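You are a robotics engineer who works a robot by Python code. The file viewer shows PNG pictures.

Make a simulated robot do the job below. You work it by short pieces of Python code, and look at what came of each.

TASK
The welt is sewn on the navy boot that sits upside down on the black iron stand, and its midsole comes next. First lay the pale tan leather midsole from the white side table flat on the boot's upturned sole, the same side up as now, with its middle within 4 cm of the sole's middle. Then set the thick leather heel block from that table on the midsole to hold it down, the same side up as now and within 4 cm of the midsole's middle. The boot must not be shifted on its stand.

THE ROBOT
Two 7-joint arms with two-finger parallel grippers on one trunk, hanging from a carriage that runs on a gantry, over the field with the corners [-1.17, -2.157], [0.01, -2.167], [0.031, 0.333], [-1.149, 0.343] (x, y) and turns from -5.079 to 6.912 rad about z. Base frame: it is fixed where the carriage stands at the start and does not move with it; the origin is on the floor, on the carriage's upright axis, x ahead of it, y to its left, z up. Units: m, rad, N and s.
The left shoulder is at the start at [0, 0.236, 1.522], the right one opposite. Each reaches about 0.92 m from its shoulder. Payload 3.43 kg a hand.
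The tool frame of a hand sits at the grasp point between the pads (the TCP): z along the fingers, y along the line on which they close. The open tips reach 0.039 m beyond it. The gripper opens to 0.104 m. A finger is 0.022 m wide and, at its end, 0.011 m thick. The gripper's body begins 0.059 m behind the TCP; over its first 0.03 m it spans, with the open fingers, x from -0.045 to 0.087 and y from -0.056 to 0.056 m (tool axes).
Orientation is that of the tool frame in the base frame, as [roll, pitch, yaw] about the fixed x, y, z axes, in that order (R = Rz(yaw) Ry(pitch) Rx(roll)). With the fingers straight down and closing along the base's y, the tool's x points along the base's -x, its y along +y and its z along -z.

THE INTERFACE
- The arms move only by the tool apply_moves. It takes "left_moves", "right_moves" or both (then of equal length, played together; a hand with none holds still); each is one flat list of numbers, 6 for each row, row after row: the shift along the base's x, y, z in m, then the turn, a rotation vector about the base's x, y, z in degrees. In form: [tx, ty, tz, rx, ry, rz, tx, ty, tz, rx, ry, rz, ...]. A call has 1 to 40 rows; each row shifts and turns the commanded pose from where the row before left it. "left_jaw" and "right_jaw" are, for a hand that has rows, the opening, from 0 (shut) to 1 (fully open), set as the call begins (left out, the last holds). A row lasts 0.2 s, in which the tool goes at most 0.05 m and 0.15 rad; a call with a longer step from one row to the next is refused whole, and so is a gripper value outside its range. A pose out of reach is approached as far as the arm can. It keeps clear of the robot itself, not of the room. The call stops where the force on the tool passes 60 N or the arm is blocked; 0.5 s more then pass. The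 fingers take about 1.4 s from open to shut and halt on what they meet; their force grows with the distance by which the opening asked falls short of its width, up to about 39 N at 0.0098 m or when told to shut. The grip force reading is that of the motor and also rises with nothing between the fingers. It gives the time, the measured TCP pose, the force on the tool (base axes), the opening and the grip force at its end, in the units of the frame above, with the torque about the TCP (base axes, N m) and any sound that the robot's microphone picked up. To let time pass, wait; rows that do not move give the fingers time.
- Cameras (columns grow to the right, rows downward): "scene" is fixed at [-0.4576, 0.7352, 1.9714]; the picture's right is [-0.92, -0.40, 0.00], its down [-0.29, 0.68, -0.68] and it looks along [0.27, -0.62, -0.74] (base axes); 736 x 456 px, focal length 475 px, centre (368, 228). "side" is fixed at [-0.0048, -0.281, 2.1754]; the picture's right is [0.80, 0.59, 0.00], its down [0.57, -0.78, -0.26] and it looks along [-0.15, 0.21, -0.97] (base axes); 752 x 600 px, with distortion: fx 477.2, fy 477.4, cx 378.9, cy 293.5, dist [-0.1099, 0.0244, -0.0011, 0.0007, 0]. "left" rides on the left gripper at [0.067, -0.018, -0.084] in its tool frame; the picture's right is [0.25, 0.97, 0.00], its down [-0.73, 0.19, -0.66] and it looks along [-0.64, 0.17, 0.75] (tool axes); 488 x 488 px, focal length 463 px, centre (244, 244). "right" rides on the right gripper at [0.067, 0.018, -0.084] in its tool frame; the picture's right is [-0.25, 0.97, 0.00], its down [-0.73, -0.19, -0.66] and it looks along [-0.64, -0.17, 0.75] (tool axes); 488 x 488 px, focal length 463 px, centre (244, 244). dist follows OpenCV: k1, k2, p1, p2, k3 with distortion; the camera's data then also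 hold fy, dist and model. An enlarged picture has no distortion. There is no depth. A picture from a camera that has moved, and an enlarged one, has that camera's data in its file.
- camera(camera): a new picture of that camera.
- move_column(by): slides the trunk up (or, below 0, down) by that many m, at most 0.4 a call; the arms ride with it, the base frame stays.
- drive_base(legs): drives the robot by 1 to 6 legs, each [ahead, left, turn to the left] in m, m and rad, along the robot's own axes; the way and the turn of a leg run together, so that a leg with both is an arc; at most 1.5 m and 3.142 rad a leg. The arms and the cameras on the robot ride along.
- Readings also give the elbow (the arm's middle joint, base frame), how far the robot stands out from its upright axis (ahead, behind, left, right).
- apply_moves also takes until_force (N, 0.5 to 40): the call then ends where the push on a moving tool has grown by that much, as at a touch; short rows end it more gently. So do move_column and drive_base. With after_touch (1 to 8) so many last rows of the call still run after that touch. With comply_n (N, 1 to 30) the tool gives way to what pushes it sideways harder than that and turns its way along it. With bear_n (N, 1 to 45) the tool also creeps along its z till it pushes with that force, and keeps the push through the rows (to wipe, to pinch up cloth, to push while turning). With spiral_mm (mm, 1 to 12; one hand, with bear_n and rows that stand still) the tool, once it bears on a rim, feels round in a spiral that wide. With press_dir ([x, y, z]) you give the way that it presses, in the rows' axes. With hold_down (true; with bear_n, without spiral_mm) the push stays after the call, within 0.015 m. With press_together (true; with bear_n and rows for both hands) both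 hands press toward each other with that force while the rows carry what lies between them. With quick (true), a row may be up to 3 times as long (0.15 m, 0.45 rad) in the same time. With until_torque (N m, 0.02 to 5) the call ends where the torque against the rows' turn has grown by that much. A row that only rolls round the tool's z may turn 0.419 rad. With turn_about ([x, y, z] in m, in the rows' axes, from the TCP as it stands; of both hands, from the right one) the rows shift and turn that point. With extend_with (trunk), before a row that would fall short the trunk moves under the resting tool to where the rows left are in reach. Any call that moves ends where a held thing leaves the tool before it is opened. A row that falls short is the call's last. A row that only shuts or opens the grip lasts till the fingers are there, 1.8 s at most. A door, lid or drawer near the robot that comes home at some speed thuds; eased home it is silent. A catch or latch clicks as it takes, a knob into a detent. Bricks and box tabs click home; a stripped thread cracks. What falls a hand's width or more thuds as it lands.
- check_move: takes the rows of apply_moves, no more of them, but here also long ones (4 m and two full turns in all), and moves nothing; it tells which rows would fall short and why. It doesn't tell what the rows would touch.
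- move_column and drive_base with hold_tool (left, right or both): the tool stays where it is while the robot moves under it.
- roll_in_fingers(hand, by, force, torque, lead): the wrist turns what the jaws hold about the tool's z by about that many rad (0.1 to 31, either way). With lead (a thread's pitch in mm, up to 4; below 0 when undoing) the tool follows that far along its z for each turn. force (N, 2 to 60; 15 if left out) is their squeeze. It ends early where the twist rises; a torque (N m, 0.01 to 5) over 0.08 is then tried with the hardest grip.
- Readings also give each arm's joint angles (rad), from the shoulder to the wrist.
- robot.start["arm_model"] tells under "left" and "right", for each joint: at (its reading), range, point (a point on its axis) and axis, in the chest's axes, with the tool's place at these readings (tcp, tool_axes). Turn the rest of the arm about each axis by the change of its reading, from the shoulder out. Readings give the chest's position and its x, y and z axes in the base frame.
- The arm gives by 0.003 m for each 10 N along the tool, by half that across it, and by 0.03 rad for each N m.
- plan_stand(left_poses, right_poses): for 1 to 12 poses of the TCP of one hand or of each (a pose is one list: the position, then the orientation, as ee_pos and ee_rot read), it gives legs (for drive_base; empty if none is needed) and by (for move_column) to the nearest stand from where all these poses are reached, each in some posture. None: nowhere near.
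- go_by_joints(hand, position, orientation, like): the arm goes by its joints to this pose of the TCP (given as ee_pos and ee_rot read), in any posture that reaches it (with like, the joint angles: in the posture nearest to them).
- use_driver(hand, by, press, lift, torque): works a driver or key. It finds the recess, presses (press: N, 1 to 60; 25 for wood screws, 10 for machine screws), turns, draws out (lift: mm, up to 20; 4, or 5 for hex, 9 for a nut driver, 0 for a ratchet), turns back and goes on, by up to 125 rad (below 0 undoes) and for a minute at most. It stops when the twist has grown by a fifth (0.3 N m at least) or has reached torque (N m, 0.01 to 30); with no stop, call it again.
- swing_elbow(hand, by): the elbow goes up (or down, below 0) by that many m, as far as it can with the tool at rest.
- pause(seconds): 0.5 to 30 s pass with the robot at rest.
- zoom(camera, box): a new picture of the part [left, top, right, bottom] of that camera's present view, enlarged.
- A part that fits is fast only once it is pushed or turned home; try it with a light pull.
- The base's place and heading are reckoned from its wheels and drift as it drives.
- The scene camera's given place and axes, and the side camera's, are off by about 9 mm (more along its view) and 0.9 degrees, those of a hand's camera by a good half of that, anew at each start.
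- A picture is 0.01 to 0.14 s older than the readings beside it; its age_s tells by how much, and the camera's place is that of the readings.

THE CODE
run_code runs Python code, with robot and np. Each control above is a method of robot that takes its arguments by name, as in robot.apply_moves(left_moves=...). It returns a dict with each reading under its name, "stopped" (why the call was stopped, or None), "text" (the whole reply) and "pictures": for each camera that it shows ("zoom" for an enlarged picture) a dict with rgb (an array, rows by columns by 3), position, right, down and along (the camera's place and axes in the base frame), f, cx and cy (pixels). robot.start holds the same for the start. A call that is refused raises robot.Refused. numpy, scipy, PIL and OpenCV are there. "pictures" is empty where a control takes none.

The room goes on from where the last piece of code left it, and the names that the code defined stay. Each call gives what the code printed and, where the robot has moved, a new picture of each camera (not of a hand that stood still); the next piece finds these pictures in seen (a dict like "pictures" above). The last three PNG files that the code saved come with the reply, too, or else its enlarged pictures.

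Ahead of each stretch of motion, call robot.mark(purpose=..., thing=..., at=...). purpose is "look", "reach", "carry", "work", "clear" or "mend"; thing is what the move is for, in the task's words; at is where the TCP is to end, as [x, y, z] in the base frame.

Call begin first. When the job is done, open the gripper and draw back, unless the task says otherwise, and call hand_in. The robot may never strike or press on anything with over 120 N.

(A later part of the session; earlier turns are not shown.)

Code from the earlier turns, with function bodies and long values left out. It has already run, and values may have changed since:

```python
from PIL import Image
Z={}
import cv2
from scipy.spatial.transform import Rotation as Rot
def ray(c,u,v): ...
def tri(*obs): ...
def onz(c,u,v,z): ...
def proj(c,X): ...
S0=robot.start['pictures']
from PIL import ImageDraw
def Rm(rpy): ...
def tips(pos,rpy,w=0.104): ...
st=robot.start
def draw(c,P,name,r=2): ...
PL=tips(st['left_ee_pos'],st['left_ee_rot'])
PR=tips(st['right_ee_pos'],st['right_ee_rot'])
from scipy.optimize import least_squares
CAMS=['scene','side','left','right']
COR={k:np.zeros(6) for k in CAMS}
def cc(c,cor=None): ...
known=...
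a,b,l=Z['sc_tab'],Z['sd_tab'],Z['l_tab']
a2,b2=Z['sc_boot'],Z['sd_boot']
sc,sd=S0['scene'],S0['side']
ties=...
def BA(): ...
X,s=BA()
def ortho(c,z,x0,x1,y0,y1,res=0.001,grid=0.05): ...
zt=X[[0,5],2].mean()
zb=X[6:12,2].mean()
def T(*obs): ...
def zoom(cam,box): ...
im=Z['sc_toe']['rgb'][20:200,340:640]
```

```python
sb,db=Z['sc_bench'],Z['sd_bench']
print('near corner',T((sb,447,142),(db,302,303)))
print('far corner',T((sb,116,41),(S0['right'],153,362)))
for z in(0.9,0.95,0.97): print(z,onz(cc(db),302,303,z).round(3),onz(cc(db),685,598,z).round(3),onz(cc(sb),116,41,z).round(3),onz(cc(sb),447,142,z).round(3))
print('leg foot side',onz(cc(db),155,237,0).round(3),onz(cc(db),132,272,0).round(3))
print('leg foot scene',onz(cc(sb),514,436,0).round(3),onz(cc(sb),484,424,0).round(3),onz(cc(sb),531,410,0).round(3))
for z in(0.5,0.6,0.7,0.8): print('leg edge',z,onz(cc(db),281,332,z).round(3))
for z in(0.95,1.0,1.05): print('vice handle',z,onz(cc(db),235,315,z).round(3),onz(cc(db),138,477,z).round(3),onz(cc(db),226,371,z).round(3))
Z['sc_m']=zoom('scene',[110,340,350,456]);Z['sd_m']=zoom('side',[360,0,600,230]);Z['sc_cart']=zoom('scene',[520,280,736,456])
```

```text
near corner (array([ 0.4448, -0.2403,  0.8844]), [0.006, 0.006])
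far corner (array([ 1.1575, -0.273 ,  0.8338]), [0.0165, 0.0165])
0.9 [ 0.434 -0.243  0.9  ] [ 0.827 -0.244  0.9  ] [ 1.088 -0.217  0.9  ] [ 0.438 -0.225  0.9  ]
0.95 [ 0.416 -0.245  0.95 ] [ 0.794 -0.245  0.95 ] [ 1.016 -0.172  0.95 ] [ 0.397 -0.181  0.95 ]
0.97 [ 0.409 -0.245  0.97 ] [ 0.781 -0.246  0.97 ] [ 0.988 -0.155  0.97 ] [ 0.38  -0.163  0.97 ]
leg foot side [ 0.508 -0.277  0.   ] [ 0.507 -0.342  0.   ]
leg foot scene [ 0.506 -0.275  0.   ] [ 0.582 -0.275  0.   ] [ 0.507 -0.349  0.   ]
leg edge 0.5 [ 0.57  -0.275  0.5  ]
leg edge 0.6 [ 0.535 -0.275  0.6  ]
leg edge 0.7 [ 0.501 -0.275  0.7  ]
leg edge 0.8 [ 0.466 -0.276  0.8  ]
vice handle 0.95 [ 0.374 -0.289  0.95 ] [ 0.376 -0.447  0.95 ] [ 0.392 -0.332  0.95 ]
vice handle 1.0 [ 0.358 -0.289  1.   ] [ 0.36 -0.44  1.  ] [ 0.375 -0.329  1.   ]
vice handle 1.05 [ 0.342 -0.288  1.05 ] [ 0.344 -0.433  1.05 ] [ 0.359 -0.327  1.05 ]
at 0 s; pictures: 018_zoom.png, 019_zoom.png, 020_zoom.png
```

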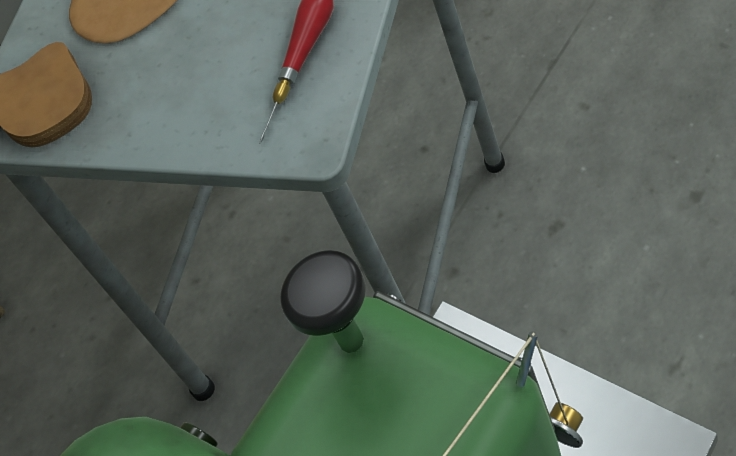

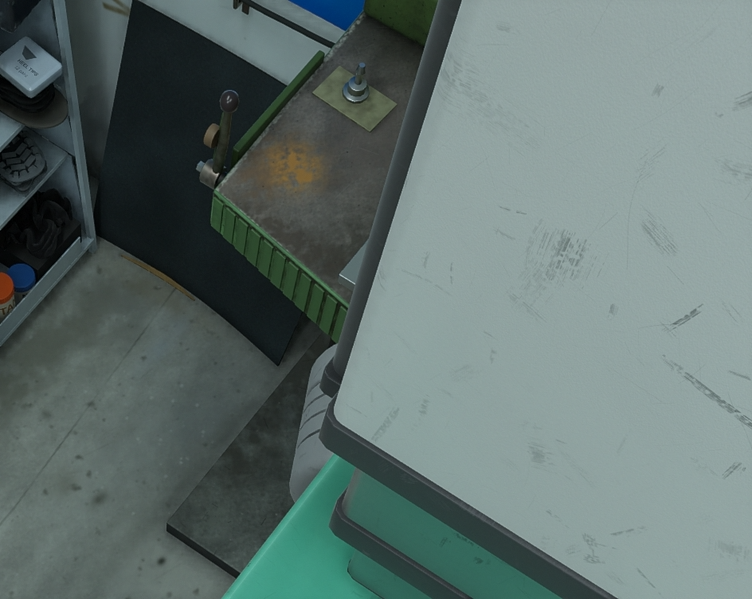

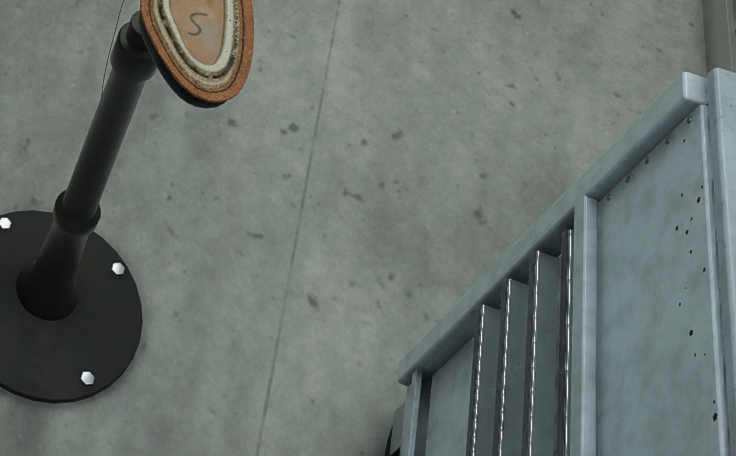

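```python
print('cart corner',T((sc,718,309),(sd,113,199)))
for z in(1.0,1.1,1.2,1.3,1.4): print(z,'plate',onz(cc(Z['sc_m']),716,433,z).round(3),onz(cc(Z['sd_m']),339,276,z).round(3),'| ',onz(cc(Z['sc_m']),443,302,z).round(3),'head',onz(cc(Z['sc_m']),375,295,z).round(3),'knob',onz(cc(Z['sc_m']),322,285,z).round(3))
AM=robot.start['arm_model']
def fk(h,q,chest=(0,0,1.522),hd=0):
    m=AM[h];R=np.eye(3);t=np.zeros(3);pts=[]
    for i in range(7):
        p=np.array(m['point'][i]);ax=np.array(m['axis'][i]);ax=ax/np.linalg.norm(ax)
        pts.append(R@p+t)
        Ri=Rot.from_rotvec(ax*(q[i]-m['at'][i])).as_matrix()
        t=R@(p-Ri@p)+t;R=R@Ri
    C=Rot.from_euler('z',hd).as_matrix()
    return C@(R@np.array(m['tcp'])+t)+chest,C@R@np.array(m['tool_axes']).T,np.array(pts)@C.T+chest
def ik(h,P,R,q0,chest,hd=0,w=0.002):
    lo,hi=np.array(AM[h]['range']).T
    def r(q):
        p,Q,_=fk(h,q,chest,hd)
        return np.concatenate([p-P,0.3*Rot.from_matrix(Q@R.T).as_rotvec(),w*(q-q0)])
    s=least_squares(r,np.clip(q0,lo+1e-3,hi-1e-3),bounds=(lo,hi));return s.x,np.linalg.norm(s.fun[:6])
def Rside(head,pitch=0,camleft=True):
    h=np.radians(head);p=np.radians(pitch)
    z=np.array([np.cos(h)*np.cos(p),np.sin(h)*np.cos(p),-np.sin(p)]);x=np.array([-np.sin(h),np.cos(h),0])*(1 if camleft else -1)
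    return np.array([x,np.cross(z,x),z]).T
qr=np.array(st['right_joint angles']);ql=np.array(st['left_joint angles'])
print(fk('right',qr)[0],fk('left',ql)[0])
from scipy.spatial.transform import Slerp
for camleft in(True,False):
  for dz in(-0.3,-0.38):
    ch=np.array([0,0,1.522+dz]);R1=Rside(70,0,camleft);P1=np.array([0.52,0.024,0.703])-0.039*R1[:,2]
    P0=np.array(st['right_ee_pos'])+[0,0,dz];sl=Slerp([0,1],Rot.from_matrix([Rm(st['right_ee_rot']),R1]));q=qr.copy()
    for t in np.linspace(0,1,11)[1:]:
        q,e=ik('right',P0+(P1-P0)*t,sl(t).as_matrix(),q,ch)
    print(camleft,dz,q.round(2),round(e,4));print(fk('right',q,ch)[2][2:6].round(3))
```

```text
cart corner (array([-1.0145, -0.2494,  0.9311]), [0.0089, 0.0089])
1.0 plate [-0.286  0.475  1.   ] [-0.346  0.603  1.   ] |  [-0.08   0.475  1.   ] head [-0.035  0.489  1.   ] knob [0.002 0.498 1.   ]
1.1 plate [-0.303  0.502  1.1  ] [-0.317  0.527  1.1  ] |  [-0.118  0.502  1.1  ] head [-0.078  0.515  1.1  ] knob [-0.045  0.523  1.1  ]
1.2 plate [-0.32   0.529  1.2  ] [-0.288  0.452  1.2  ] |  [-0.157  0.528  1.2  ] head [-0.121  0.54   1.2  ] knob [-0.092  0.547  1.2  ]
1.3 plate [-0.338  0.556  1.3  ] [-0.26   0.377  1.3  ] |  [-0.195  0.555  1.3  ] head [-0.164  0.565  1.3  ] knob [-0.139  0.572  1.3  ]
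1.4 plate [-0.355  0.582  1.4  ] [-0.231  0.301  1.4  ] |  [-0.234  0.582  1.4  ] head [-0.207  0.591  1.4  ] knob [-0.186  0.596  1.4  ]
[0.54792732 0.04185274 1.2550835 ] [0.29668169 0.3722176  1.21381171]
True -0.3 [-0.2   0.3  -0.23  1.89  2.86  2.14  3.  ] 0.3493
[[ 0.047 -0.226  1.068]
 [ 0.095 -0.216  0.909]
 [ 0.218 -0.191  0.92 ]
 [ 0.45  -0.144  1.019]]
True -0.38 [-0.18  0.33 -0.23  2.01  2.86  2.27  3.  ] 0.3206
[[ 0.052 -0.226  0.989]
 [ 0.106 -0.217  0.832]
 [ 0.226 -0.195  0.863]
 [ 0.442 -0.155  0.995]]
False -0.3 [-0.05  0.51 -0.45  0.99  2.2  -1.45  3.  ] 0.001
[[ 0.079 -0.232  1.081]
 [ 0.126 -0.23   0.922]
 [ 0.211 -0.225  0.829]
 [ 0.433 -0.214  0.702]]
False -0.38 [-0.09  0.4  -0.45  1.26  2.22 -1.35  3.  ] 0.0474
[[ 0.063 -0.23   0.993]
 [ 0.092 -0.228  0.83 ]
 [ 0.191 -0.219  0.752]
 [ 0.429 -0.197  0.661]]
at 0 s; pictures: none, as the robot has not moved
```

```python
rng=np.random.default_rng(0)
def allik(h,P,R,ch,hd=0,n=40):
    lo,hi=np.array(AM[h]['range']).T;out=[]
    for i in range(n):
        q0=rng.uniform(lo,hi);q0[:4]=[0,0.3,0.1,1.0]
        q,e=ik(h,P,R,q0,ch,hd,w=0.0005)
        q1=q.copy();q1[2]=0.1
        q,e=ik(h,P,R,q1,ch,hd,w=0.002)
        if e<0.002 and not any(np.abs(q-o)[4:].max()<0.5 for o in out): out.append(q)
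    return out
for camleft in(True,False):
  for dz in(-0.3,-0.38):
    ch=np.array([0,0,1.522+dz]);R1=Rside(70,0,camleft);P1=np.array([0.52,0.024,0.703])-0.039*R1[:,2]
    for q in allik('right',P1,R1,ch): print(camleft,dz,q.round(2),fk('right',q,ch)[2][[3,5]].round(3).tolist())
```

```text
True -0.3 [-0.05  0.26  0.04  0.75 -1.78  1.45  2.17] [[0.126, -0.23, 0.923], [0.433, -0.214, 0.703]]
True -0.3 [-0.05  0.23  0.11  0.7   2.2  -1.46 -0.15] [[0.127, -0.23, 0.925], [0.433, -0.214, 0.703]]
True -0.38 [-0.05  0.06  0.13  1.14  2.07 -1.4   0.14] [[0.077, -0.232, 0.829], [0.433, -0.214, 0.703]]
True -0.38 [-0.05  0.06  0.13  1.14 -1.87  1.4   2.48] [[0.077, -0.232, 0.829], [0.433, -0.214, 0.703]]
False -0.3 [-0.05  0.27  0.02  0.76 -1.78  1.45 -0.97] [[0.125, -0.23, 0.922], [0.433, -0.214, 0.703]]
False -0.3 [-0.05  0.24  0.09  0.72  2.2  -1.46  3.  ] [[0.126, -0.23, 0.924], [0.433, -0.214, 0.703]]
False -0.38 [-0.05  0.09  0.06  1.19 -1.87  1.4  -0.65] [[0.076, -0.232, 0.827], [0.433, -0.214, 0.703]]
False -0.38 [-0.05  0.09  0.07  1.18  2.07 -1.4  -3.  ] [[0.076, -0.232, 0.827], [0.433, -0.214, 0.703]]
False -0.38 [-0.05 -0.18  1.16  0.07  2.2  -1.45  3.  ] [[0.126, -0.23, 0.923], [0.433, -0.214, 0.703]]
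at 0 s; pictures: none, as the robot has not moved
```

```python
def boxd(P,c,hs,yaw=0):
    Q=(P-np.array(c))@Rot.from_euler('z',yaw).as_matrix();d=np.abs(Q)-np.array(hs)
    return np.linalg.norm(np.maximum(d,0),axis=1)+np.minimum(d.max(1),0)
OBS={'table':((0.436,0.218,0.69),(0.192,0.2,0.011),np.radians(20.5)),'bench':((0.8,-0.9,0.86),(0.36,0.66,0.03),0),'leg':((0.85,-0.33,0.42),(0.345,0.056,0.42),0),'vice':((0.47,-0.37,0.97),(0.125,0.087,0.09),0),'mid':((0.513,0.16,0.702),(0.043,0.156,0.003),0)}
def bodypts(h,q,ch,w,hd=0):
    p,R,J=fk(h,q,ch,hd);out=[]
    g=lambda xs,ys,zs:np.array(np.meshgrid(xs,ys,zs)).reshape(3,-1).T@R.T+p
    L=np.linspace;s=1 if h=='right' else -1
    out.append(('fing',g([-.011,.011],[-w/2-.011,-w/2,w/2,w/2+.011],L(-.06,.039,6)),0))
    out.append(('body',g(L(-.045,.045,4),L(-.08,.08,9),L(-.12,-.059,3)),0))
    out.append(('cam',g(L(.045,.095,3),s*L(-.005,.045,4),L(-.12,-.066,3)),0))
    out.append(('wrist',L(J[5],J[6],4),.055));out.append(('fore',L(J[3],J[5],12),.05));out.append(('elbow',J[2:4],.085))
    return out
def clear(h,q,ch,w,hd=0,skip=()):
    r={}
    for n,P,rad in bodypts(h,q,ch,w,hd):
        for o,bx in OBS.items():
            if (n,o) in skip: continue
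            r[(n,o)]=round(float(boxd(P,*bx).min()-rad),3)
    return sorted(r.items(),key=lambda x:x[1])[:3]
DZ=-0.36
ch0=np.array([0,0,1.522]);ch=ch0+[0,0,DZ]
RA=Rside(50,35);tipA=np.array([0.505,-0.005,0.765]);PA=tipA-0.039*RA[:,2]
qA,e=ik('right',PA,RA,np.array([-0.1,0.2,0.1,1.4,1.9,-1.2,0.1]),ch);print(qA.round(2),e)
for t in np.linspace(0,1,9):
    q=qr+(qA-qr)*t;print(fk('right',q,ch0)[0].round(3),clear('right',q,ch0,0.104)[:1])
for d in np.linspace(0,DZ,5): print(d,clear('right',qA,ch0+[0,0,d],0.104))
q=qA
for t in np.linspace(0,1,9):
    R=Rside(50+20*t,35*(1-t));tip=tipA+(np.array([0.509,-0.006,0.703])-tipA)*t
    q,e=ik('right',tip-0.039*R[:,2],R,q,ch);print(q.round(2),round(e,4),clear('right',q,ch,0.04,skip=[('fing','mid')]))
def Rdown(closehead):
    h=np.radians(closehead);y=np.array([np.cos(h),np.sin(h),0]);z=np.array([0,0,-1.]);return np.array([np.cross(y,z),y,z]).T
print(ik('left',np.array([0.495,0.385,0.745]),Rdown(65),ql,ch))
```

```text
[-0.19 -0.22  0.24  1.83  0.98 -1.29  1.18] 4.743355281534706e-05
[0.548 0.042 1.255] [(('elbow', 'vice'), 0.248)]
[ 0.609 -0.069  1.247] [(('elbow', 'vice'), 0.224)]
[ 0.655 -0.146  1.288] [(('elbow', 'vice'), 0.206)]
[ 0.678 -0.17   1.349] [(('elbow', 'vice'), 0.198)]
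[ 0.679 -0.143  1.395] [(('elbow', 'vice'), 0.199)]
[ 0.658 -0.084  1.396] [(('fore', 'vice'), 0.202)]
[ 0.618 -0.026  1.344] [(('fore', 'vice'), 0.192)]
[ 5.600e-01 -1.000e-03  1.251e+00] [(('fore', 'vice'), 0.184)]
[ 0.484 -0.029  1.147] [(('body', 'vice'), 0.146)]
0.0 [(('body', 'vice'), 0.146), (('fore', 'vice'), 0.178), (('wrist', 'vice'), 0.181)]
-0.09 [(('fore', 'vice'), 0.107), (('body', 'vice'), 0.114), (('wrist', 'vice'), 0.114)]
-0.18 [(('fore', 'vice'), 0.065), (('wrist', 'vice'), 0.068), (('body', 'bench'), 0.108)]
-0.27 [(('fore', 'vice'), 0.063), (('wrist', 'vice'), 0.064), (('body', 'bench'), 0.072)]
-0.36 [(('fing', 'mid'), 0.03), (('fing', 'table'), 0.043), (('wrist', 'bench'), 0.049)]
[-0.19 -0.22  0.24  1.83  0.98 -1.29  1.18] 0.0 [(('wrist', 'bench'), 0.049), (('fing', 'table'), 0.05), (('fore', 'bench'), 0.054)]
[-0.15 -0.21  0.2   1.8   1.1  -1.23  1.02] 0.0 [(('wrist', 'bench'), 0.036), (('fore', 'bench'), 0.041), (('fing', 'table'), 0.044)]
[-0.12 -0.2   0.17  1.76  1.23 -1.2   0.86] 0.0 [(('wrist', 'bench'), 0.026), (('fore', 'bench'), 0.031), (('fing', 'table'), 0.038)]
[-0.08 -0.17  0.13  1.7   1.38 -1.19  0.7 ] 0.0 [(('wrist', 'bench'), 0.015), (('fore', 'bench'), 0.02), (('fing', 'table'), 0.034)]
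[-0.05 -0.13  0.09  1.64  1.53 -1.21  0.55] 0.0 [(('wrist', 'bench'), 0.008), (('fore', 'bench'), 0.013), (('fing', 'table'), 0.032)]
[-0.03 -0.09  0.06  1.55  1.68 -1.25  0.42] 0.0 [(('wrist', 'bench'), 0.012), (('fore', 'bench'), 0.017), (('fing', 'table'), 0.03)]
[-0.01 -0.03  0.02  1.46  1.83 -1.32  0.31] 0.0 [(('wrist', 'bench'), 0.027), (('fing', 'table'), 0.029), (('fore', 'bench'), 0.032)]
[ 0.01  0.04 -0.01  1.35  1.97 -1.39  0.22] 0.0 [(('fing', 'table'), 0.029), (('wrist', 'leg'), 0.044), (('cam', 'table'), 0.049)]
[ 0.02  0.13 -0.05  1.21  2.1  -1.49  0.14] 0.0 [(('fing', 'table'), 0.028), (('wrist', 'leg'), 0.033), (('fore', 'leg'), 0.038)]
(array([ 0.29261019, -0.04660257,  0.91505146,  0.89375288,  2.36565123,
        2.1986624 ,  1.6368398 ]), np.float64(4.1191379412175125e-05))
at 0 s; pictures: none, as the robot has not moved
```

```python
print('shelf',T((sc,52,340),(S0['left'],237,226)))
for uv in [(0,284),(25,311)]:
    best=min([(T((sc,*uv),(S0['left'],237+(222-237)*t,226+(407-226)*t))) for t in np.linspace(0,3,60)],key=lambda r:r[1][0]);print('shelf edge',best)
cab=np.array([(335,420),(343,330),(346,250),(356,180),(380,115),(408,70),(450,45),(487,18)],float)
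cab=np.vstack([np.linspace(cab[i],cab[i+1],8) for i in range(len(cab)-1)])
for uv in[(0,355),(30,392),(52,425),(70,455)]:
    print('cable',min([T((sc,*uv),(S0['left'],*p)) for p in cab],key=lambda r:r[1][0]))
```

```text
shelf (array([0.7313, 0.4641, 0.6626]), [0.0022, 0.0022])
shelf edge (array([0.7468, 0.4563, 0.9392]), [0.0, 0.0])
shelf edge (array([0.741 , 0.4597, 0.812 ]), [0.0029, 0.0029])
cable (array([0.6296, 0.592 , 0.8694]), [0.0022, 0.0022])
cable (array([0.6018, 0.6167, 0.7271]), [0.0, 0.0])
cable (array([0.5618, 0.6484, 0.6084]), [0.002, 0.002])
cable (array([0.5178, 0.6837, 0.5106]), [0.0012, 0.0012])
at 0 s; pictures: none, as the robot has not moved
```

```python
def show(r,h=None):
    print('stopped',r['stopped'],'t',r['t'],'base',r.get('robot x, y, heading'),'chest',r.get('chest position'))
    for s in(['left','right'] if h is None else [h]):
        print(s,r[s+'_ee_pos'],r[s+'_ee_rot'],'F',r[s+'_wrist_force'],'M',r[s+'_moment'],'w',r[s+'_grip_width'],r[s+'_finger_force'],r[s+'_joint angles'])
    for ln in r['text'].split('\n'):
        if any(k in ln.lower() for k in('sound','hear','short','thud','click')): print('>>',ln)
robot.mark(purpose='reach',thing='pale tan leather midsole',at=[0.507,-0.012,0.703])
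r=robot.go_by_joints(hand='right',position=(PA-[0,0,DZ]).tolist(),orientation=Rot.from_matrix(RA).as_euler('xyz').tolist(),like=qA.tolist())
show(r)
q=np.array(r['right_joint angles']);chn=np.array(r['chest position'])
cl=[clear('right',q,chn+[0,0,d],0.104)[0] for d in np.linspace(0,DZ,9)];print(cl)
if r['stopped'] is None and min(c[1] for c in cl)>0.02:
    r=robot.move_column(by=DZ);show(r)
```

```text
stopped None t 5.9 base [0.0008, -0.0003, 0.001] chest [-0.0005, -0.0008, 1.522]
left [0.2962, 0.3722, 1.2136] [3.14, -0.001, 3.141] F [-0.8, 0.4, -0.2] M [-0.01, 0.03, -0.05] w 0.104 0.0 [0.431, -1.002, 1.456, 1.545, 2.025, 2.663, 1.593]
right [0.4841, -0.0306, 1.1473] [2.182, -0.001, 2.443] F [-0.1, -0.3, 1.1] M [-0.02, -0.01, 0.0] w 0.1039 0.1 [-0.19, -0.222, 0.25, 1.82, 0.983, -1.297, 1.183]
[(('body', 'vice'), 0.145), (('body', 'vice'), 0.122), (('fore', 'vice'), 0.106), (('fore', 'vice'), 0.079), (('fore', 'vice'), 0.064), (('fore', 'vice'), 0.062), (('fore', 'vice'), 0.062), (('fing', 'mid'), 0.062), (('fing', 'mid'), 0.031)]
stopped None t 11.2 base [0.0008, -0.0003, 0.001] chest [-0.0008, 0.0005, 1.1621]
left [0.2963, 0.3733, 0.855] [3.14, -0.001, 3.141] F [-0.3, -0.1, 0.2] M [-0.02, -0.01, -0.04] w 0.104 0.0 [0.431, -0.997, 1.445, 1.55, 2.025, 2.663, 1.593]
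right [0.4852, -0.0295, 0.7878] [2.182, -0.002, 2.443] F [0.9, -0.5, 0.3] M [-0.01, 0.0, 0.04] w 0.1039 0.1 [-0.19, -0.218, 0.239, 1.824, 0.983, -1.295, 1.183]
at 11 s; pictures: scene, right, left, side
```

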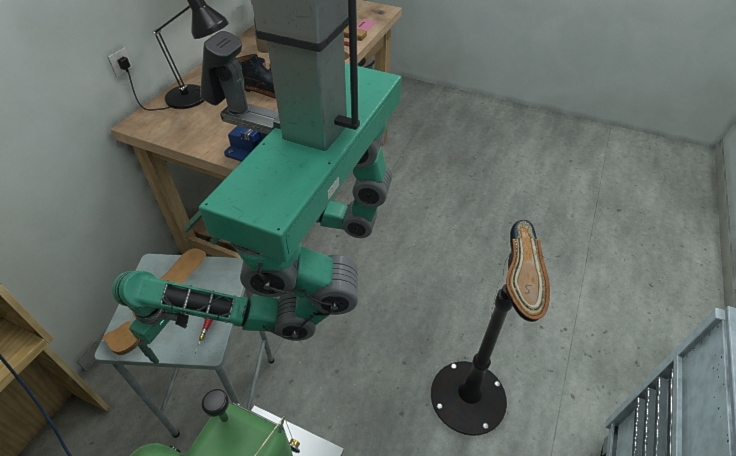

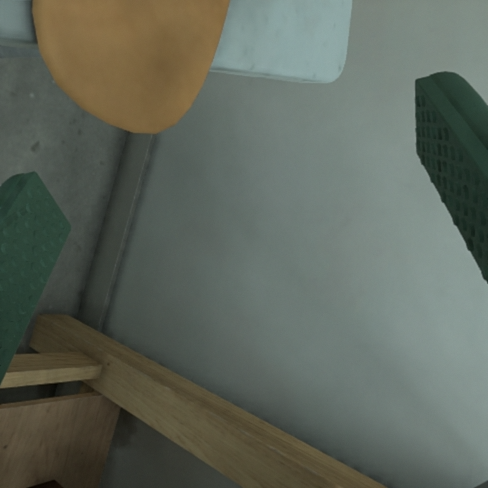

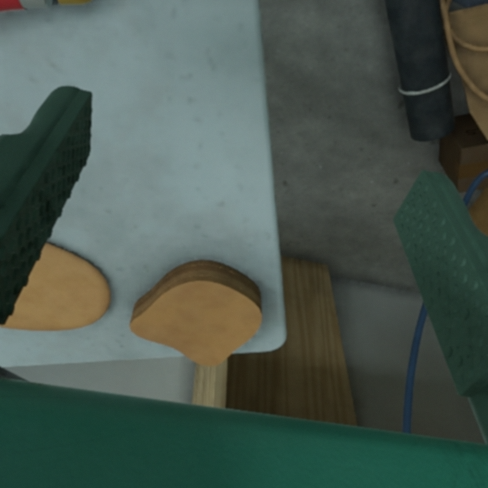

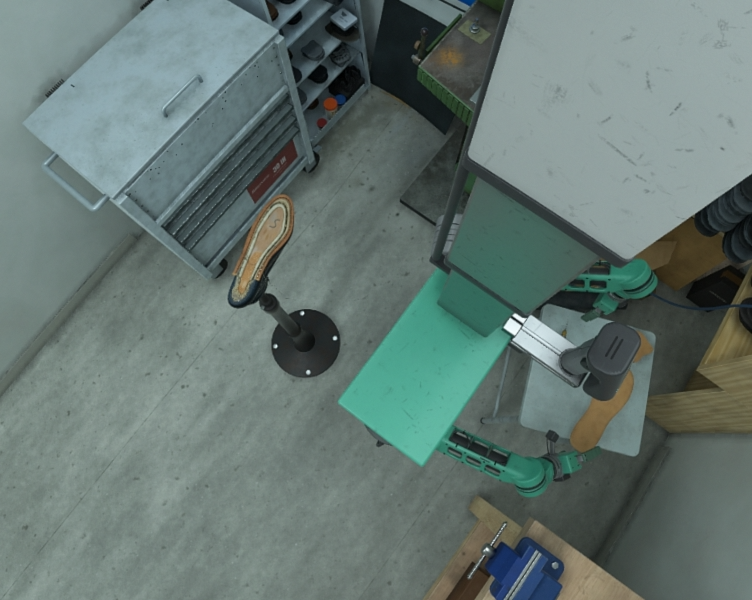

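```python
def grab():
    S={k:dict(v) for k,v in seen.items()}
    for k,v in S.items(): v['cam']=k
    return S
S1=grab()
Z['sd_tab1']=zoom('side',[500,380,660,505])
print('corner',T((S1['right'],339,78),(Z['r_tab'],205,108)),T((S1['right'],339,78),(Z['r_tab'],205,108),(a,267,64)))
print('corner2',T((S1['left'],283,346),(l,451,243)))
print('heel c1',T((S1['left'],209,365),(l,381,249)),'c2',T((S1['left'],131,324),(l,306,194)))
Image.fromarray(np.hstack([ortho(c,0.702,0.44,0.70,-0.04,0.14,0.0005,0.02) for c in(Z['sc_over'],Z['sd_tab1'],S1['right'])])).save('a.png')
Image.fromarray(np.hstack([ortho(c,0.720,0.42,0.58,0.29,0.47,0.0004,0.02) for c in(Z['sc_toe'],b,l,S1['left'])])).save('b.png')
Image.fromarray(Z['sd_tab1']['rgb']).save('c.png')
```

```text
corner (array([0.6819, 0.1001, 0.6943]), [0.0028, 0.0028]) (array([0.6818, 0.0999, 0.695 ]), [0.0026, 0.003, 0.0007])
corner2 (array([0.5424, 0.4649, 0.6939]), [0.0004, 0.0004])
heel c1 (array([0.5489, 0.4028, 0.7202]), [0.002, 0.002]) c2 (array([0.5173, 0.3342, 0.7159]), [0.0013, 0.0013])
at 11 s; pictures: a.png, b.png, c.png
```

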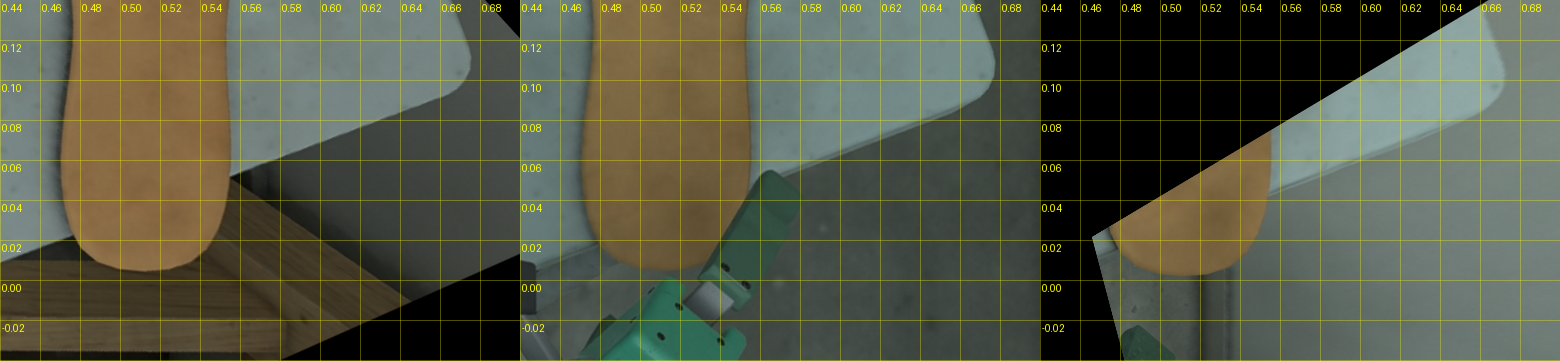

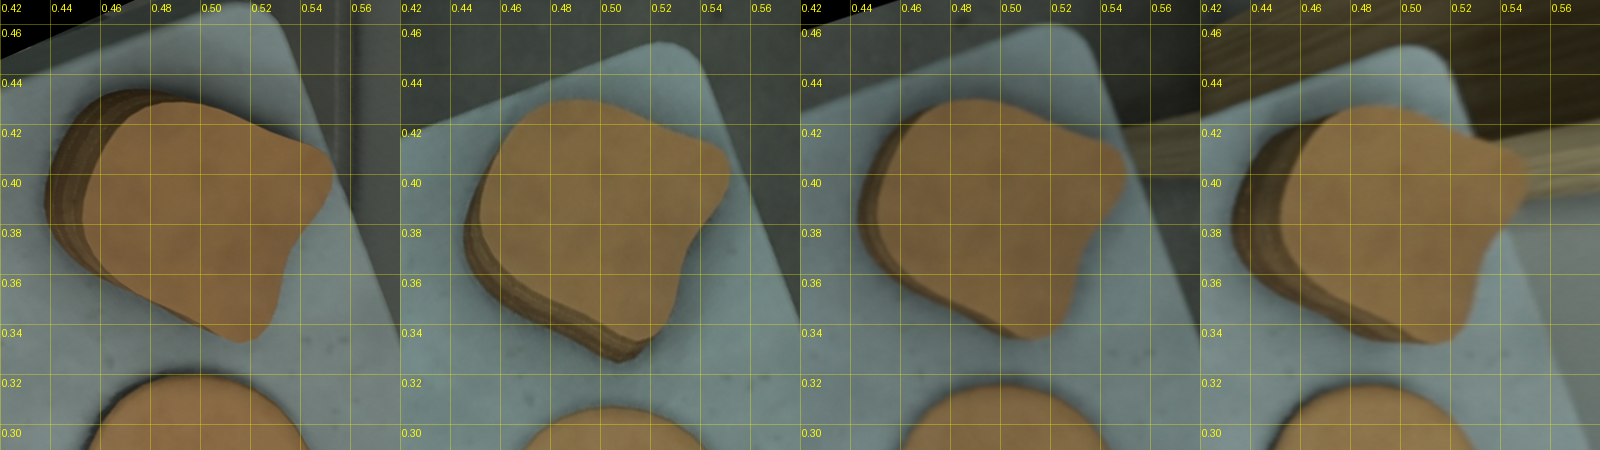

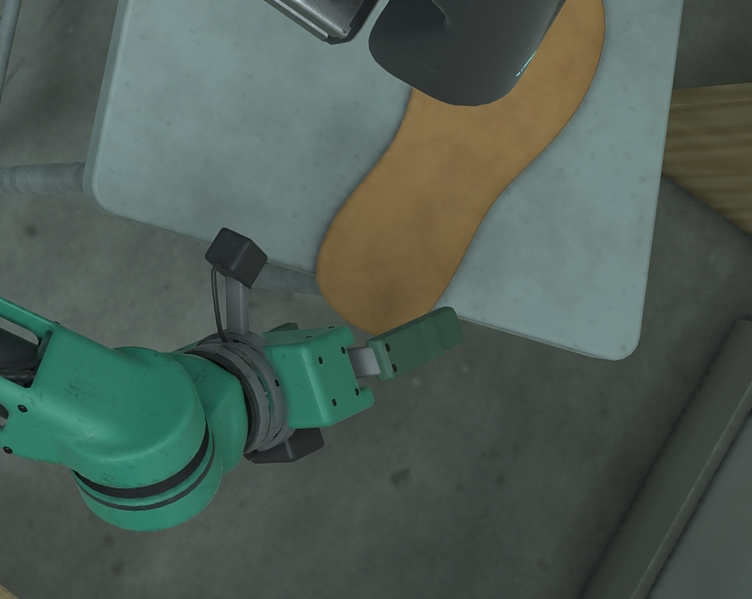

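```python
def pose(r,h): return np.array(r[h+'_ee_pos'],float),Rm(r[h+'_ee_rot'])
def rows(P0,R0,path):
    out=[]
    for P,R in path:
        out+=list(np.array(P)-P0)+list(np.degrees(Rot.from_matrix(R@R0.T).as_rotvec()));P0,R0=np.array(P),R
    return [float(x) for x in out]
def ease(n): 
    t=np.linspace(0,1,n+1)[1:];return 0.5*t+0.5*(3*t*t-2*t**3)
HG=68;RG=Rside(HG,0);tipG=np.array([0.5215,0.026,0.700]);tipB=tipG-0.024*RG[:,2]
pr=[];pl=[];q=np.array(r['right_joint angles']);chn=np.array(r['chest position'])
PL0,RL0=pose(r,'left');PLb=np.array([0.496,0.384,0.785])
for t in ease(11):
    R=Rside(50+(HG-50)*t**3,35*(1-t));tip=tipA+(tipB-tipA)*t
    pr.append((tip-0.039*R[:,2],R))
    q,e=ik('right',*pr[-1],q,chn);print(round(e,4),clear('right',q,chn,0.06,skip=[('fing','mid')])[:2])
    P=PL0+(PLb-PL0)*t;P[2]=PL0[2]+(PLb[2]-PL0[2])*t**2;pl.append((P,Rdown(90-26*t)))
mr=rows(*pose(r,'right'),pr);ml=rows(PL0,RL0,pl)
c=robot.check_move(left_moves=ml,right_moves=mr);print(c['text'])
```

```text
0.0 [(('fing', 'table'), 0.043), (('wrist', 'bench'), 0.047)]
0.0 [(('fing', 'table'), 0.038), (('wrist', 'bench'), 0.046)]
0.0 [(('fing', 'table'), 0.034), (('wrist', 'bench'), 0.045)]
0.0 [(('fing', 'table'), 0.03), (('wrist', 'bench'), 0.044)]
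0.0 [(('fing', 'table'), 0.027), (('wrist', 'bench'), 0.041)]
0.0 [(('fing', 'table'), 0.025), (('wrist', 'bench'), 0.04)]
0.0 [(('fing', 'table'), 0.024), (('cam', 'table'), 0.038)]
0.0 [(('fing', 'table'), 0.023), (('cam', 'table'), 0.029)]
0.0 [(('fing', 'table'), 0.022), (('cam', 'table'), 0.028)]
0.0 [(('fing', 'table'), 0.021), (('cam', 'table'), 0.034)]
0.0 [(('fing', 'table'), 0.022), (('cam', 'table'), 0.041)]
every row is in reach
at 11 s; pictures: scene, side
```

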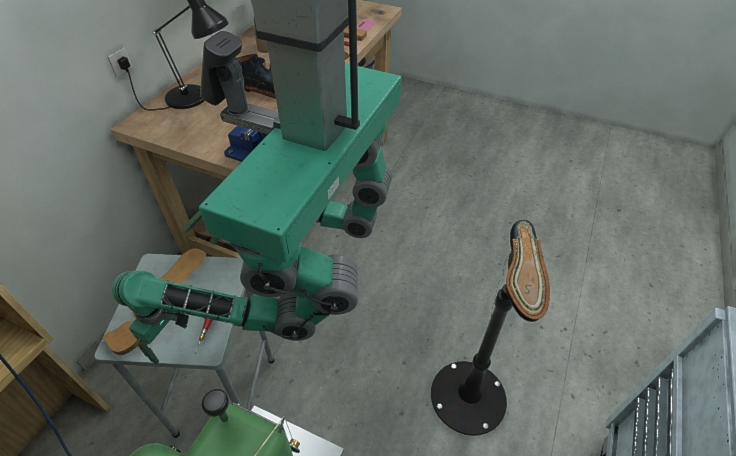

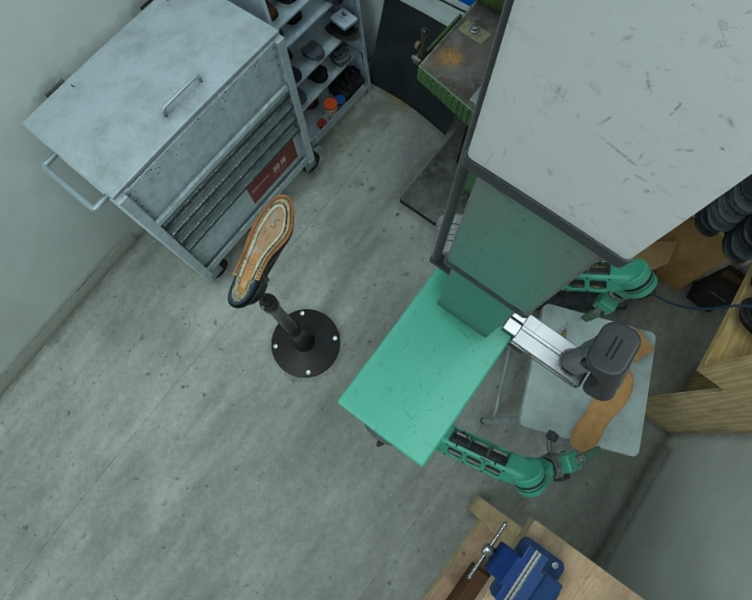

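```python
tipB=tipG-0.033*RG[:,2];pr=[]
for t in ease(11):
    R=Rside(50+(HG-50)*t**3,35*(1-t));tip=tipA+(tipB-tipA)*t;pr.append((tip-0.039*R[:,2],R))
mr=rows(*pose(r,'right'),pr)
robot.mark(purpose='reach',thing='pale tan leather midsole',at=(tipG-0.039*RG[:,2]).tolist())
r=robot.apply_moves(left_moves=ml,right_moves=mr,right_jaw=0.36,left_jaw=1.0);show(r);print(pr[-1][0])
```

```text
stopped None t 13.9 base [0.0008, -0.0003, 0.001] chest [-0.0002, 0.0005, 1.162]
left [0.4959, 0.3835, 0.7833] [-3.14, -0.001, 2.69] F [0.0, -0.2, 0.4] M [-0.04, -0.05, -0.04] w 0.104 0.2 [0.29, -0.082, 1.082, 0.81, 2.318, 2.276, 1.576]
right [0.4931, -0.0405, 0.6986] [1.574, 0.001, 2.755] F [-0.7, -0.2, 0.5] M [0.0, 0.0, -0.06] w 0.037 0.1 [0.009, 0.106, -0.061, 1.243, 2.091, -1.431, 0.106]
[ 0.49452833 -0.04075724  0.7       ]
at 14 s; pictures: scene, right, left, side
```

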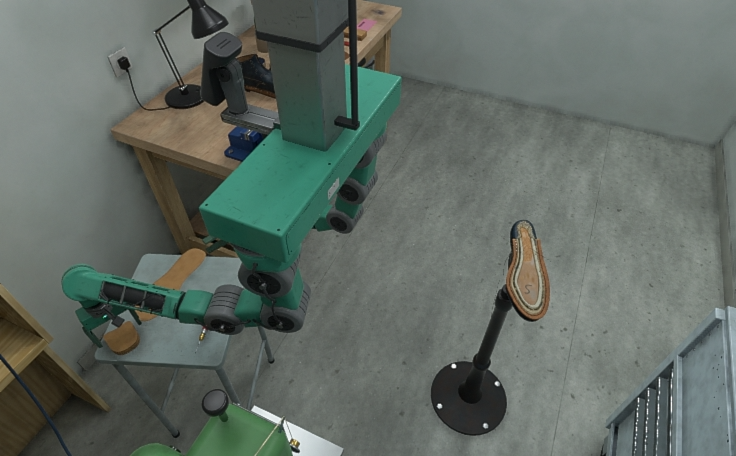

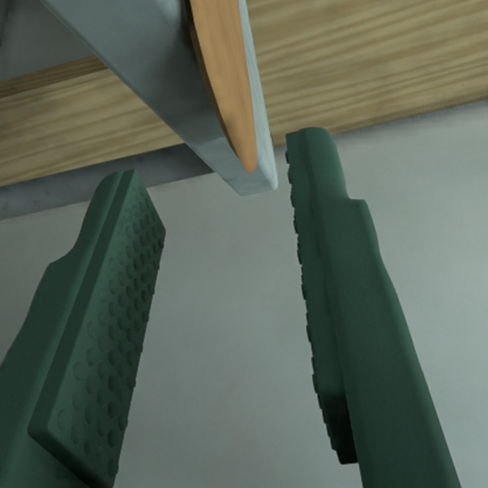

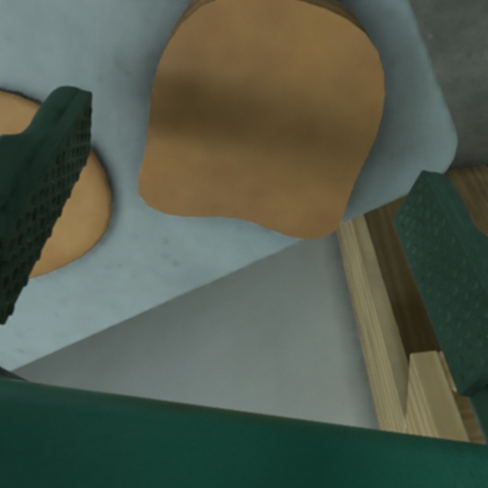

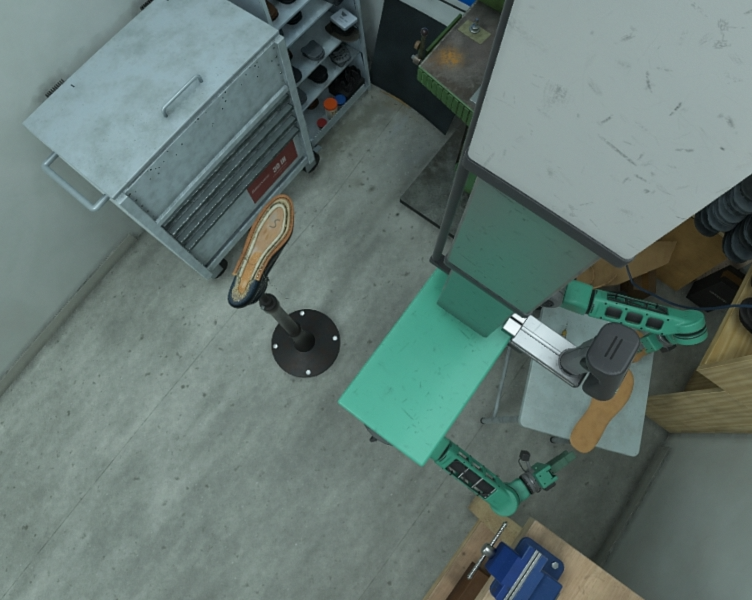

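```python
S2=grab()
def outline(c,z,x0,x1,y0,y1,seed,res=0.0005):
    im=ortho(c,z,x0,x1,y0,y1,res,0).astype(int)
    m=((im[...,0]-im[...,2])>25).astype(np.uint8)
    n,lab=cv2.connectedComponents(m);k=lab[int((y1-seed[1])/res),int((seed[0]-x0)/res)]
    ct=max(cv2.findContours((lab==k).astype(np.uint8),cv2.RETR_EXTERNAL,cv2.CHAIN_APPROX_NONE)[0],key=len)[:,0]
    return np.stack([x0+ct[:,0]*res,y1-ct[:,1]*res],1)
ho=outline(S1['right'],0.702,0.44,0.6,-0.02,0.1,(0.515,0.02))
c=zoom('right',[110,0,350,240]);C=cc(c)
im=Image.fromarray(c['rgb']).resize((976,976),Image.BICUBIC);d=ImageDraw.Draw(im)
for z,col in((0.702,'red'),(0.698,'blue')):
    for p in ho[::6]:
        u,v=2*proj(C,[*p,z]);d.ellipse([u-1.5,v-1.5,u+1.5,v+1.5],fill=col)
for p in tips(r['right_ee_pos'],r['right_ee_rot'],0.037):
    u,v=2*proj(C,p);d.ellipse([u-3,v-3,u+3,v+3],fill='yellow')
for x in np.arange(0.46,0.67,0.005):
    u,v=2*proj(C,[x,0.0505+(x-0.556)*0.375,0.697]);d.ellipse([u-1.5,v-1.5,u+1.5,v+1.5],fill='lime')
im.save('a.png')
Image.fromarray(np.hstack([ortho(c,0.720,0.42,0.58,0.29,0.47,0.0004,0.02) for c in(S1['left'],S2['left'])])).save('b.png')
Image.fromarray(zoom('side',[460,410,640,554])['rgb']).save('c.png')
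```

```text
at 14 s; pictures: a.png, b.png, c.png
```

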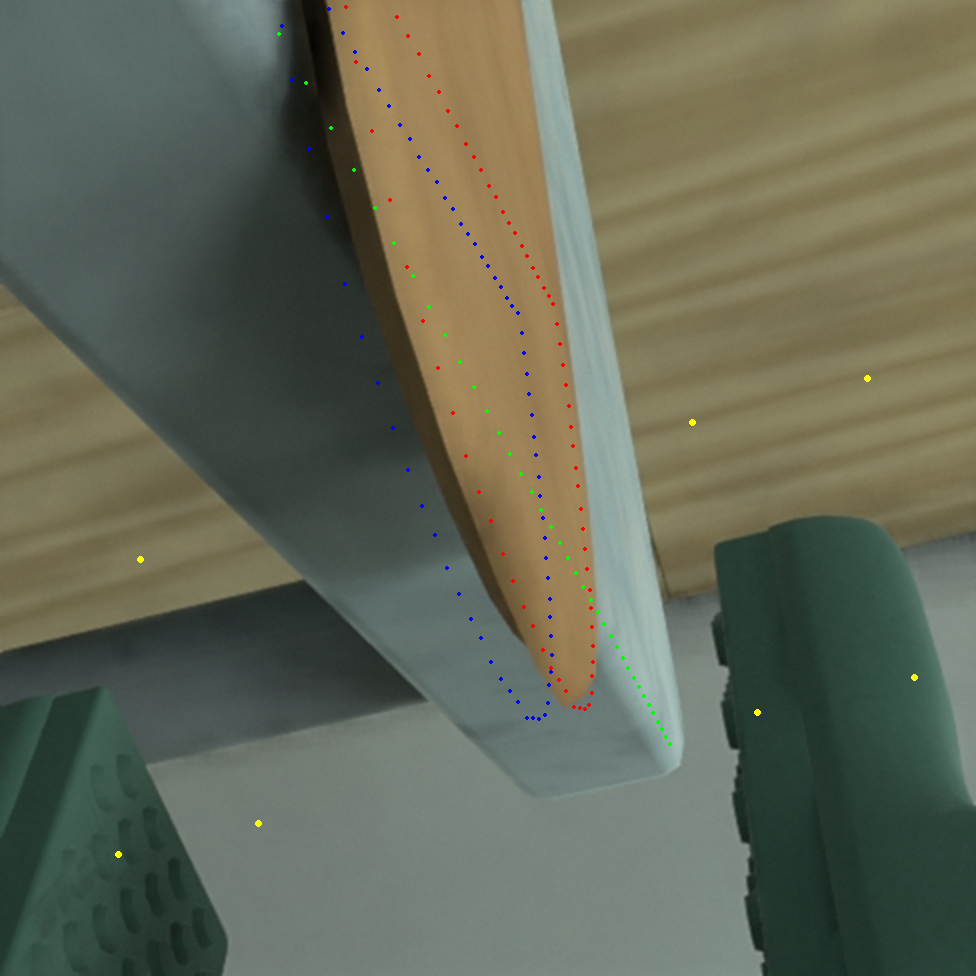

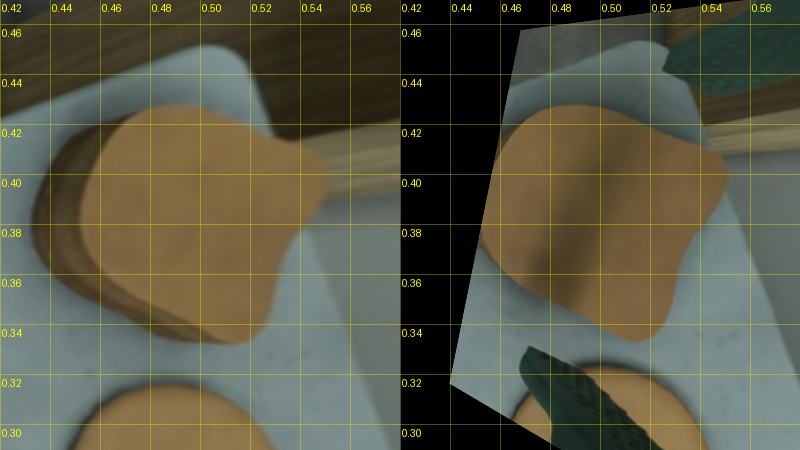

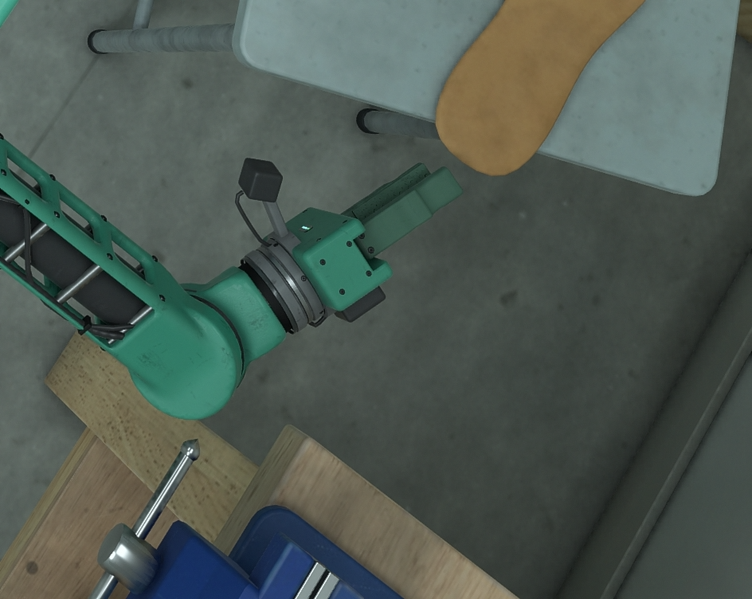

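```python
P,R=pose(r,'right')
def ontool(c,u,v,y,P,R):
    p,d=ray(cc(c),u,v);p=R.T@(p-P);d=R.T@d;return (p+d*(y-p[1])/d[1]).round(4)
print(ontool(c,105/2,686/2,-0.0185,P,R),ontool(c,229/2,942/2,-0.0185,P,R),ontool(S2['right'],45,432,-0.0185,P,R))
def f(x):
    o=[]
    for (u,v),(sx,sy) in zip([(105,686),(229,942),(714,542)],[(1,-1),(-1,-1),(1,1)]):
        o+=list(2*proj(C,P+R@[x[0]+sx*0.011,sy*x[1],x[2]])-[u,v])
    return o
s=least_squares(f,[0,0.0185,0.039],x_scale=0.01);print(s.x.round(4),s.fun.round(1))
cs=zoom('side',[530,425,610,489]);Cs=cc(cs)
pts=[P+R@[sx*0.011,0.0295,z] for z in(0.039,0.025) for sx in(1,-1)]
draw(Cs,pts,'a.png')
c2=zoom('scene',[160,215,260,277]);draw(cc(c2),pts,'b.png')
```

```text
[ 0.0105 -0.0185  0.0242] [-0.0101 -0.0185  0.0243] [ 0.0114 -0.0185 -0.043 ]
[-0.0009  0.0189  0.0254] [-0.1 -4.3  6.1  9.9  2.7 -5.8]
at 14 s; pictures: a.png, b.png
```

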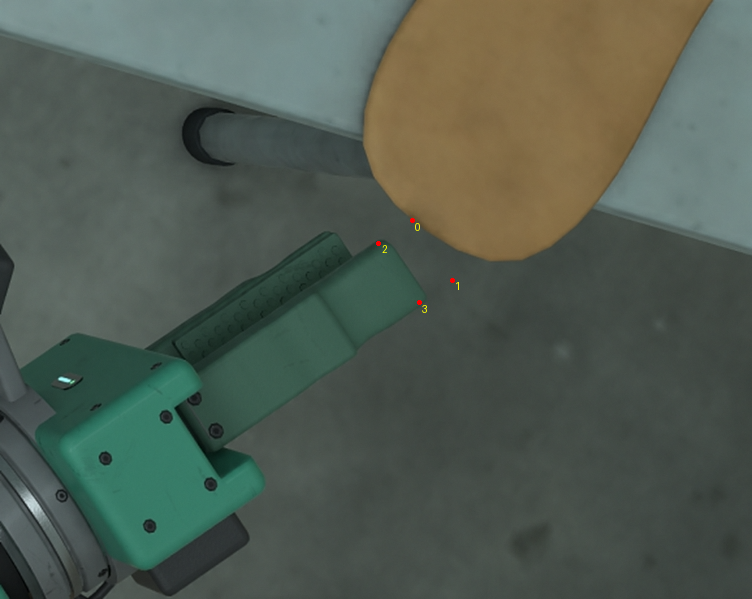

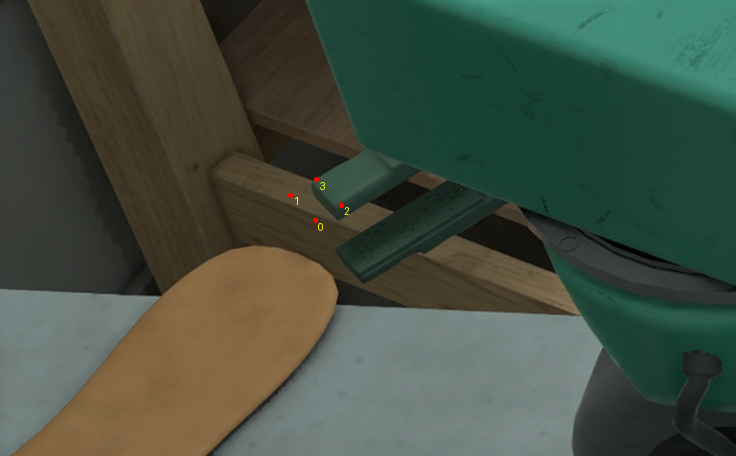

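```python
def reach(w): return 0.039-(0.104-w)*0.209
CMD={'right':pr[-1],'left':pl[-1]}
def line(h,P,R,n):
    P0,R0=CMD[h];sl=Slerp([0,1],Rot.from_matrix([R0,R]))
    return [(P0+(np.array(P)-P0)*t,sl(min(t,1)).as_matrix()) for t in ease(n)]
def go(left=None,right=None,**kw):
    global r
    if left is not None: kw['left_moves']=rows(*CMD['left'],left)
    if right is not None: kw['right_moves']=rows(*CMD['right'],right)
    r=robot.apply_moves(**kw)
    for h,p in(('left',left),('right',right)):
        if p is not None:
            CMD[h]=p[-1] if r['stopped'] is None else pose(r,h)
            show(r,h);print('  aim',np.round(p[-1][0],4))
    return r
tipG=np.array([0.5225,0.0245,0.7005]);PG=tipG-0.018*RG[:,2]
robot.mark(purpose='reach',thing='pale tan leather midsole',at=PG.tolist())
go(right=line('right',PG-0.003*RG[:,2],RG,7),left=line('left',[0.4965,0.3835,0.741],Rdown(64),7),right_jaw=0.16,left_jaw=0.95);
```

```text
stopped None t 15.9 base [0.0008, -0.0003, 0.001] chest [-0.0001, 0.0004, 1.1619]
left [0.4965, 0.384, 0.7393] [-3.141, -0.001, 2.69] F [0.1, 0.5, 0.7] M [0.0, -0.02, -0.03] w 0.0987 0.1 [0.29, -0.066, 0.976, 0.824, 2.396, 2.15, 1.653]
  aim [0.4965 0.3835 0.741 ]
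stopped None t 15.9 base [0.0008, -0.0003, 0.001] chest [-0.0001, 0.0004, 1.1619]
right [0.5147, 0.0043, 0.7001] [1.572, 0.001, 2.753] F [0.5, 0.4, -0.4] M [0.02, -0.01, 0.0] w 0.0167 0.0 [-0.096, 0.187, -0.07, 1.152, 2.093, -1.311, 0.03]
  aim [0.5146 0.005  0.7005]
at 16 s; pictures: scene, right, left, side
```

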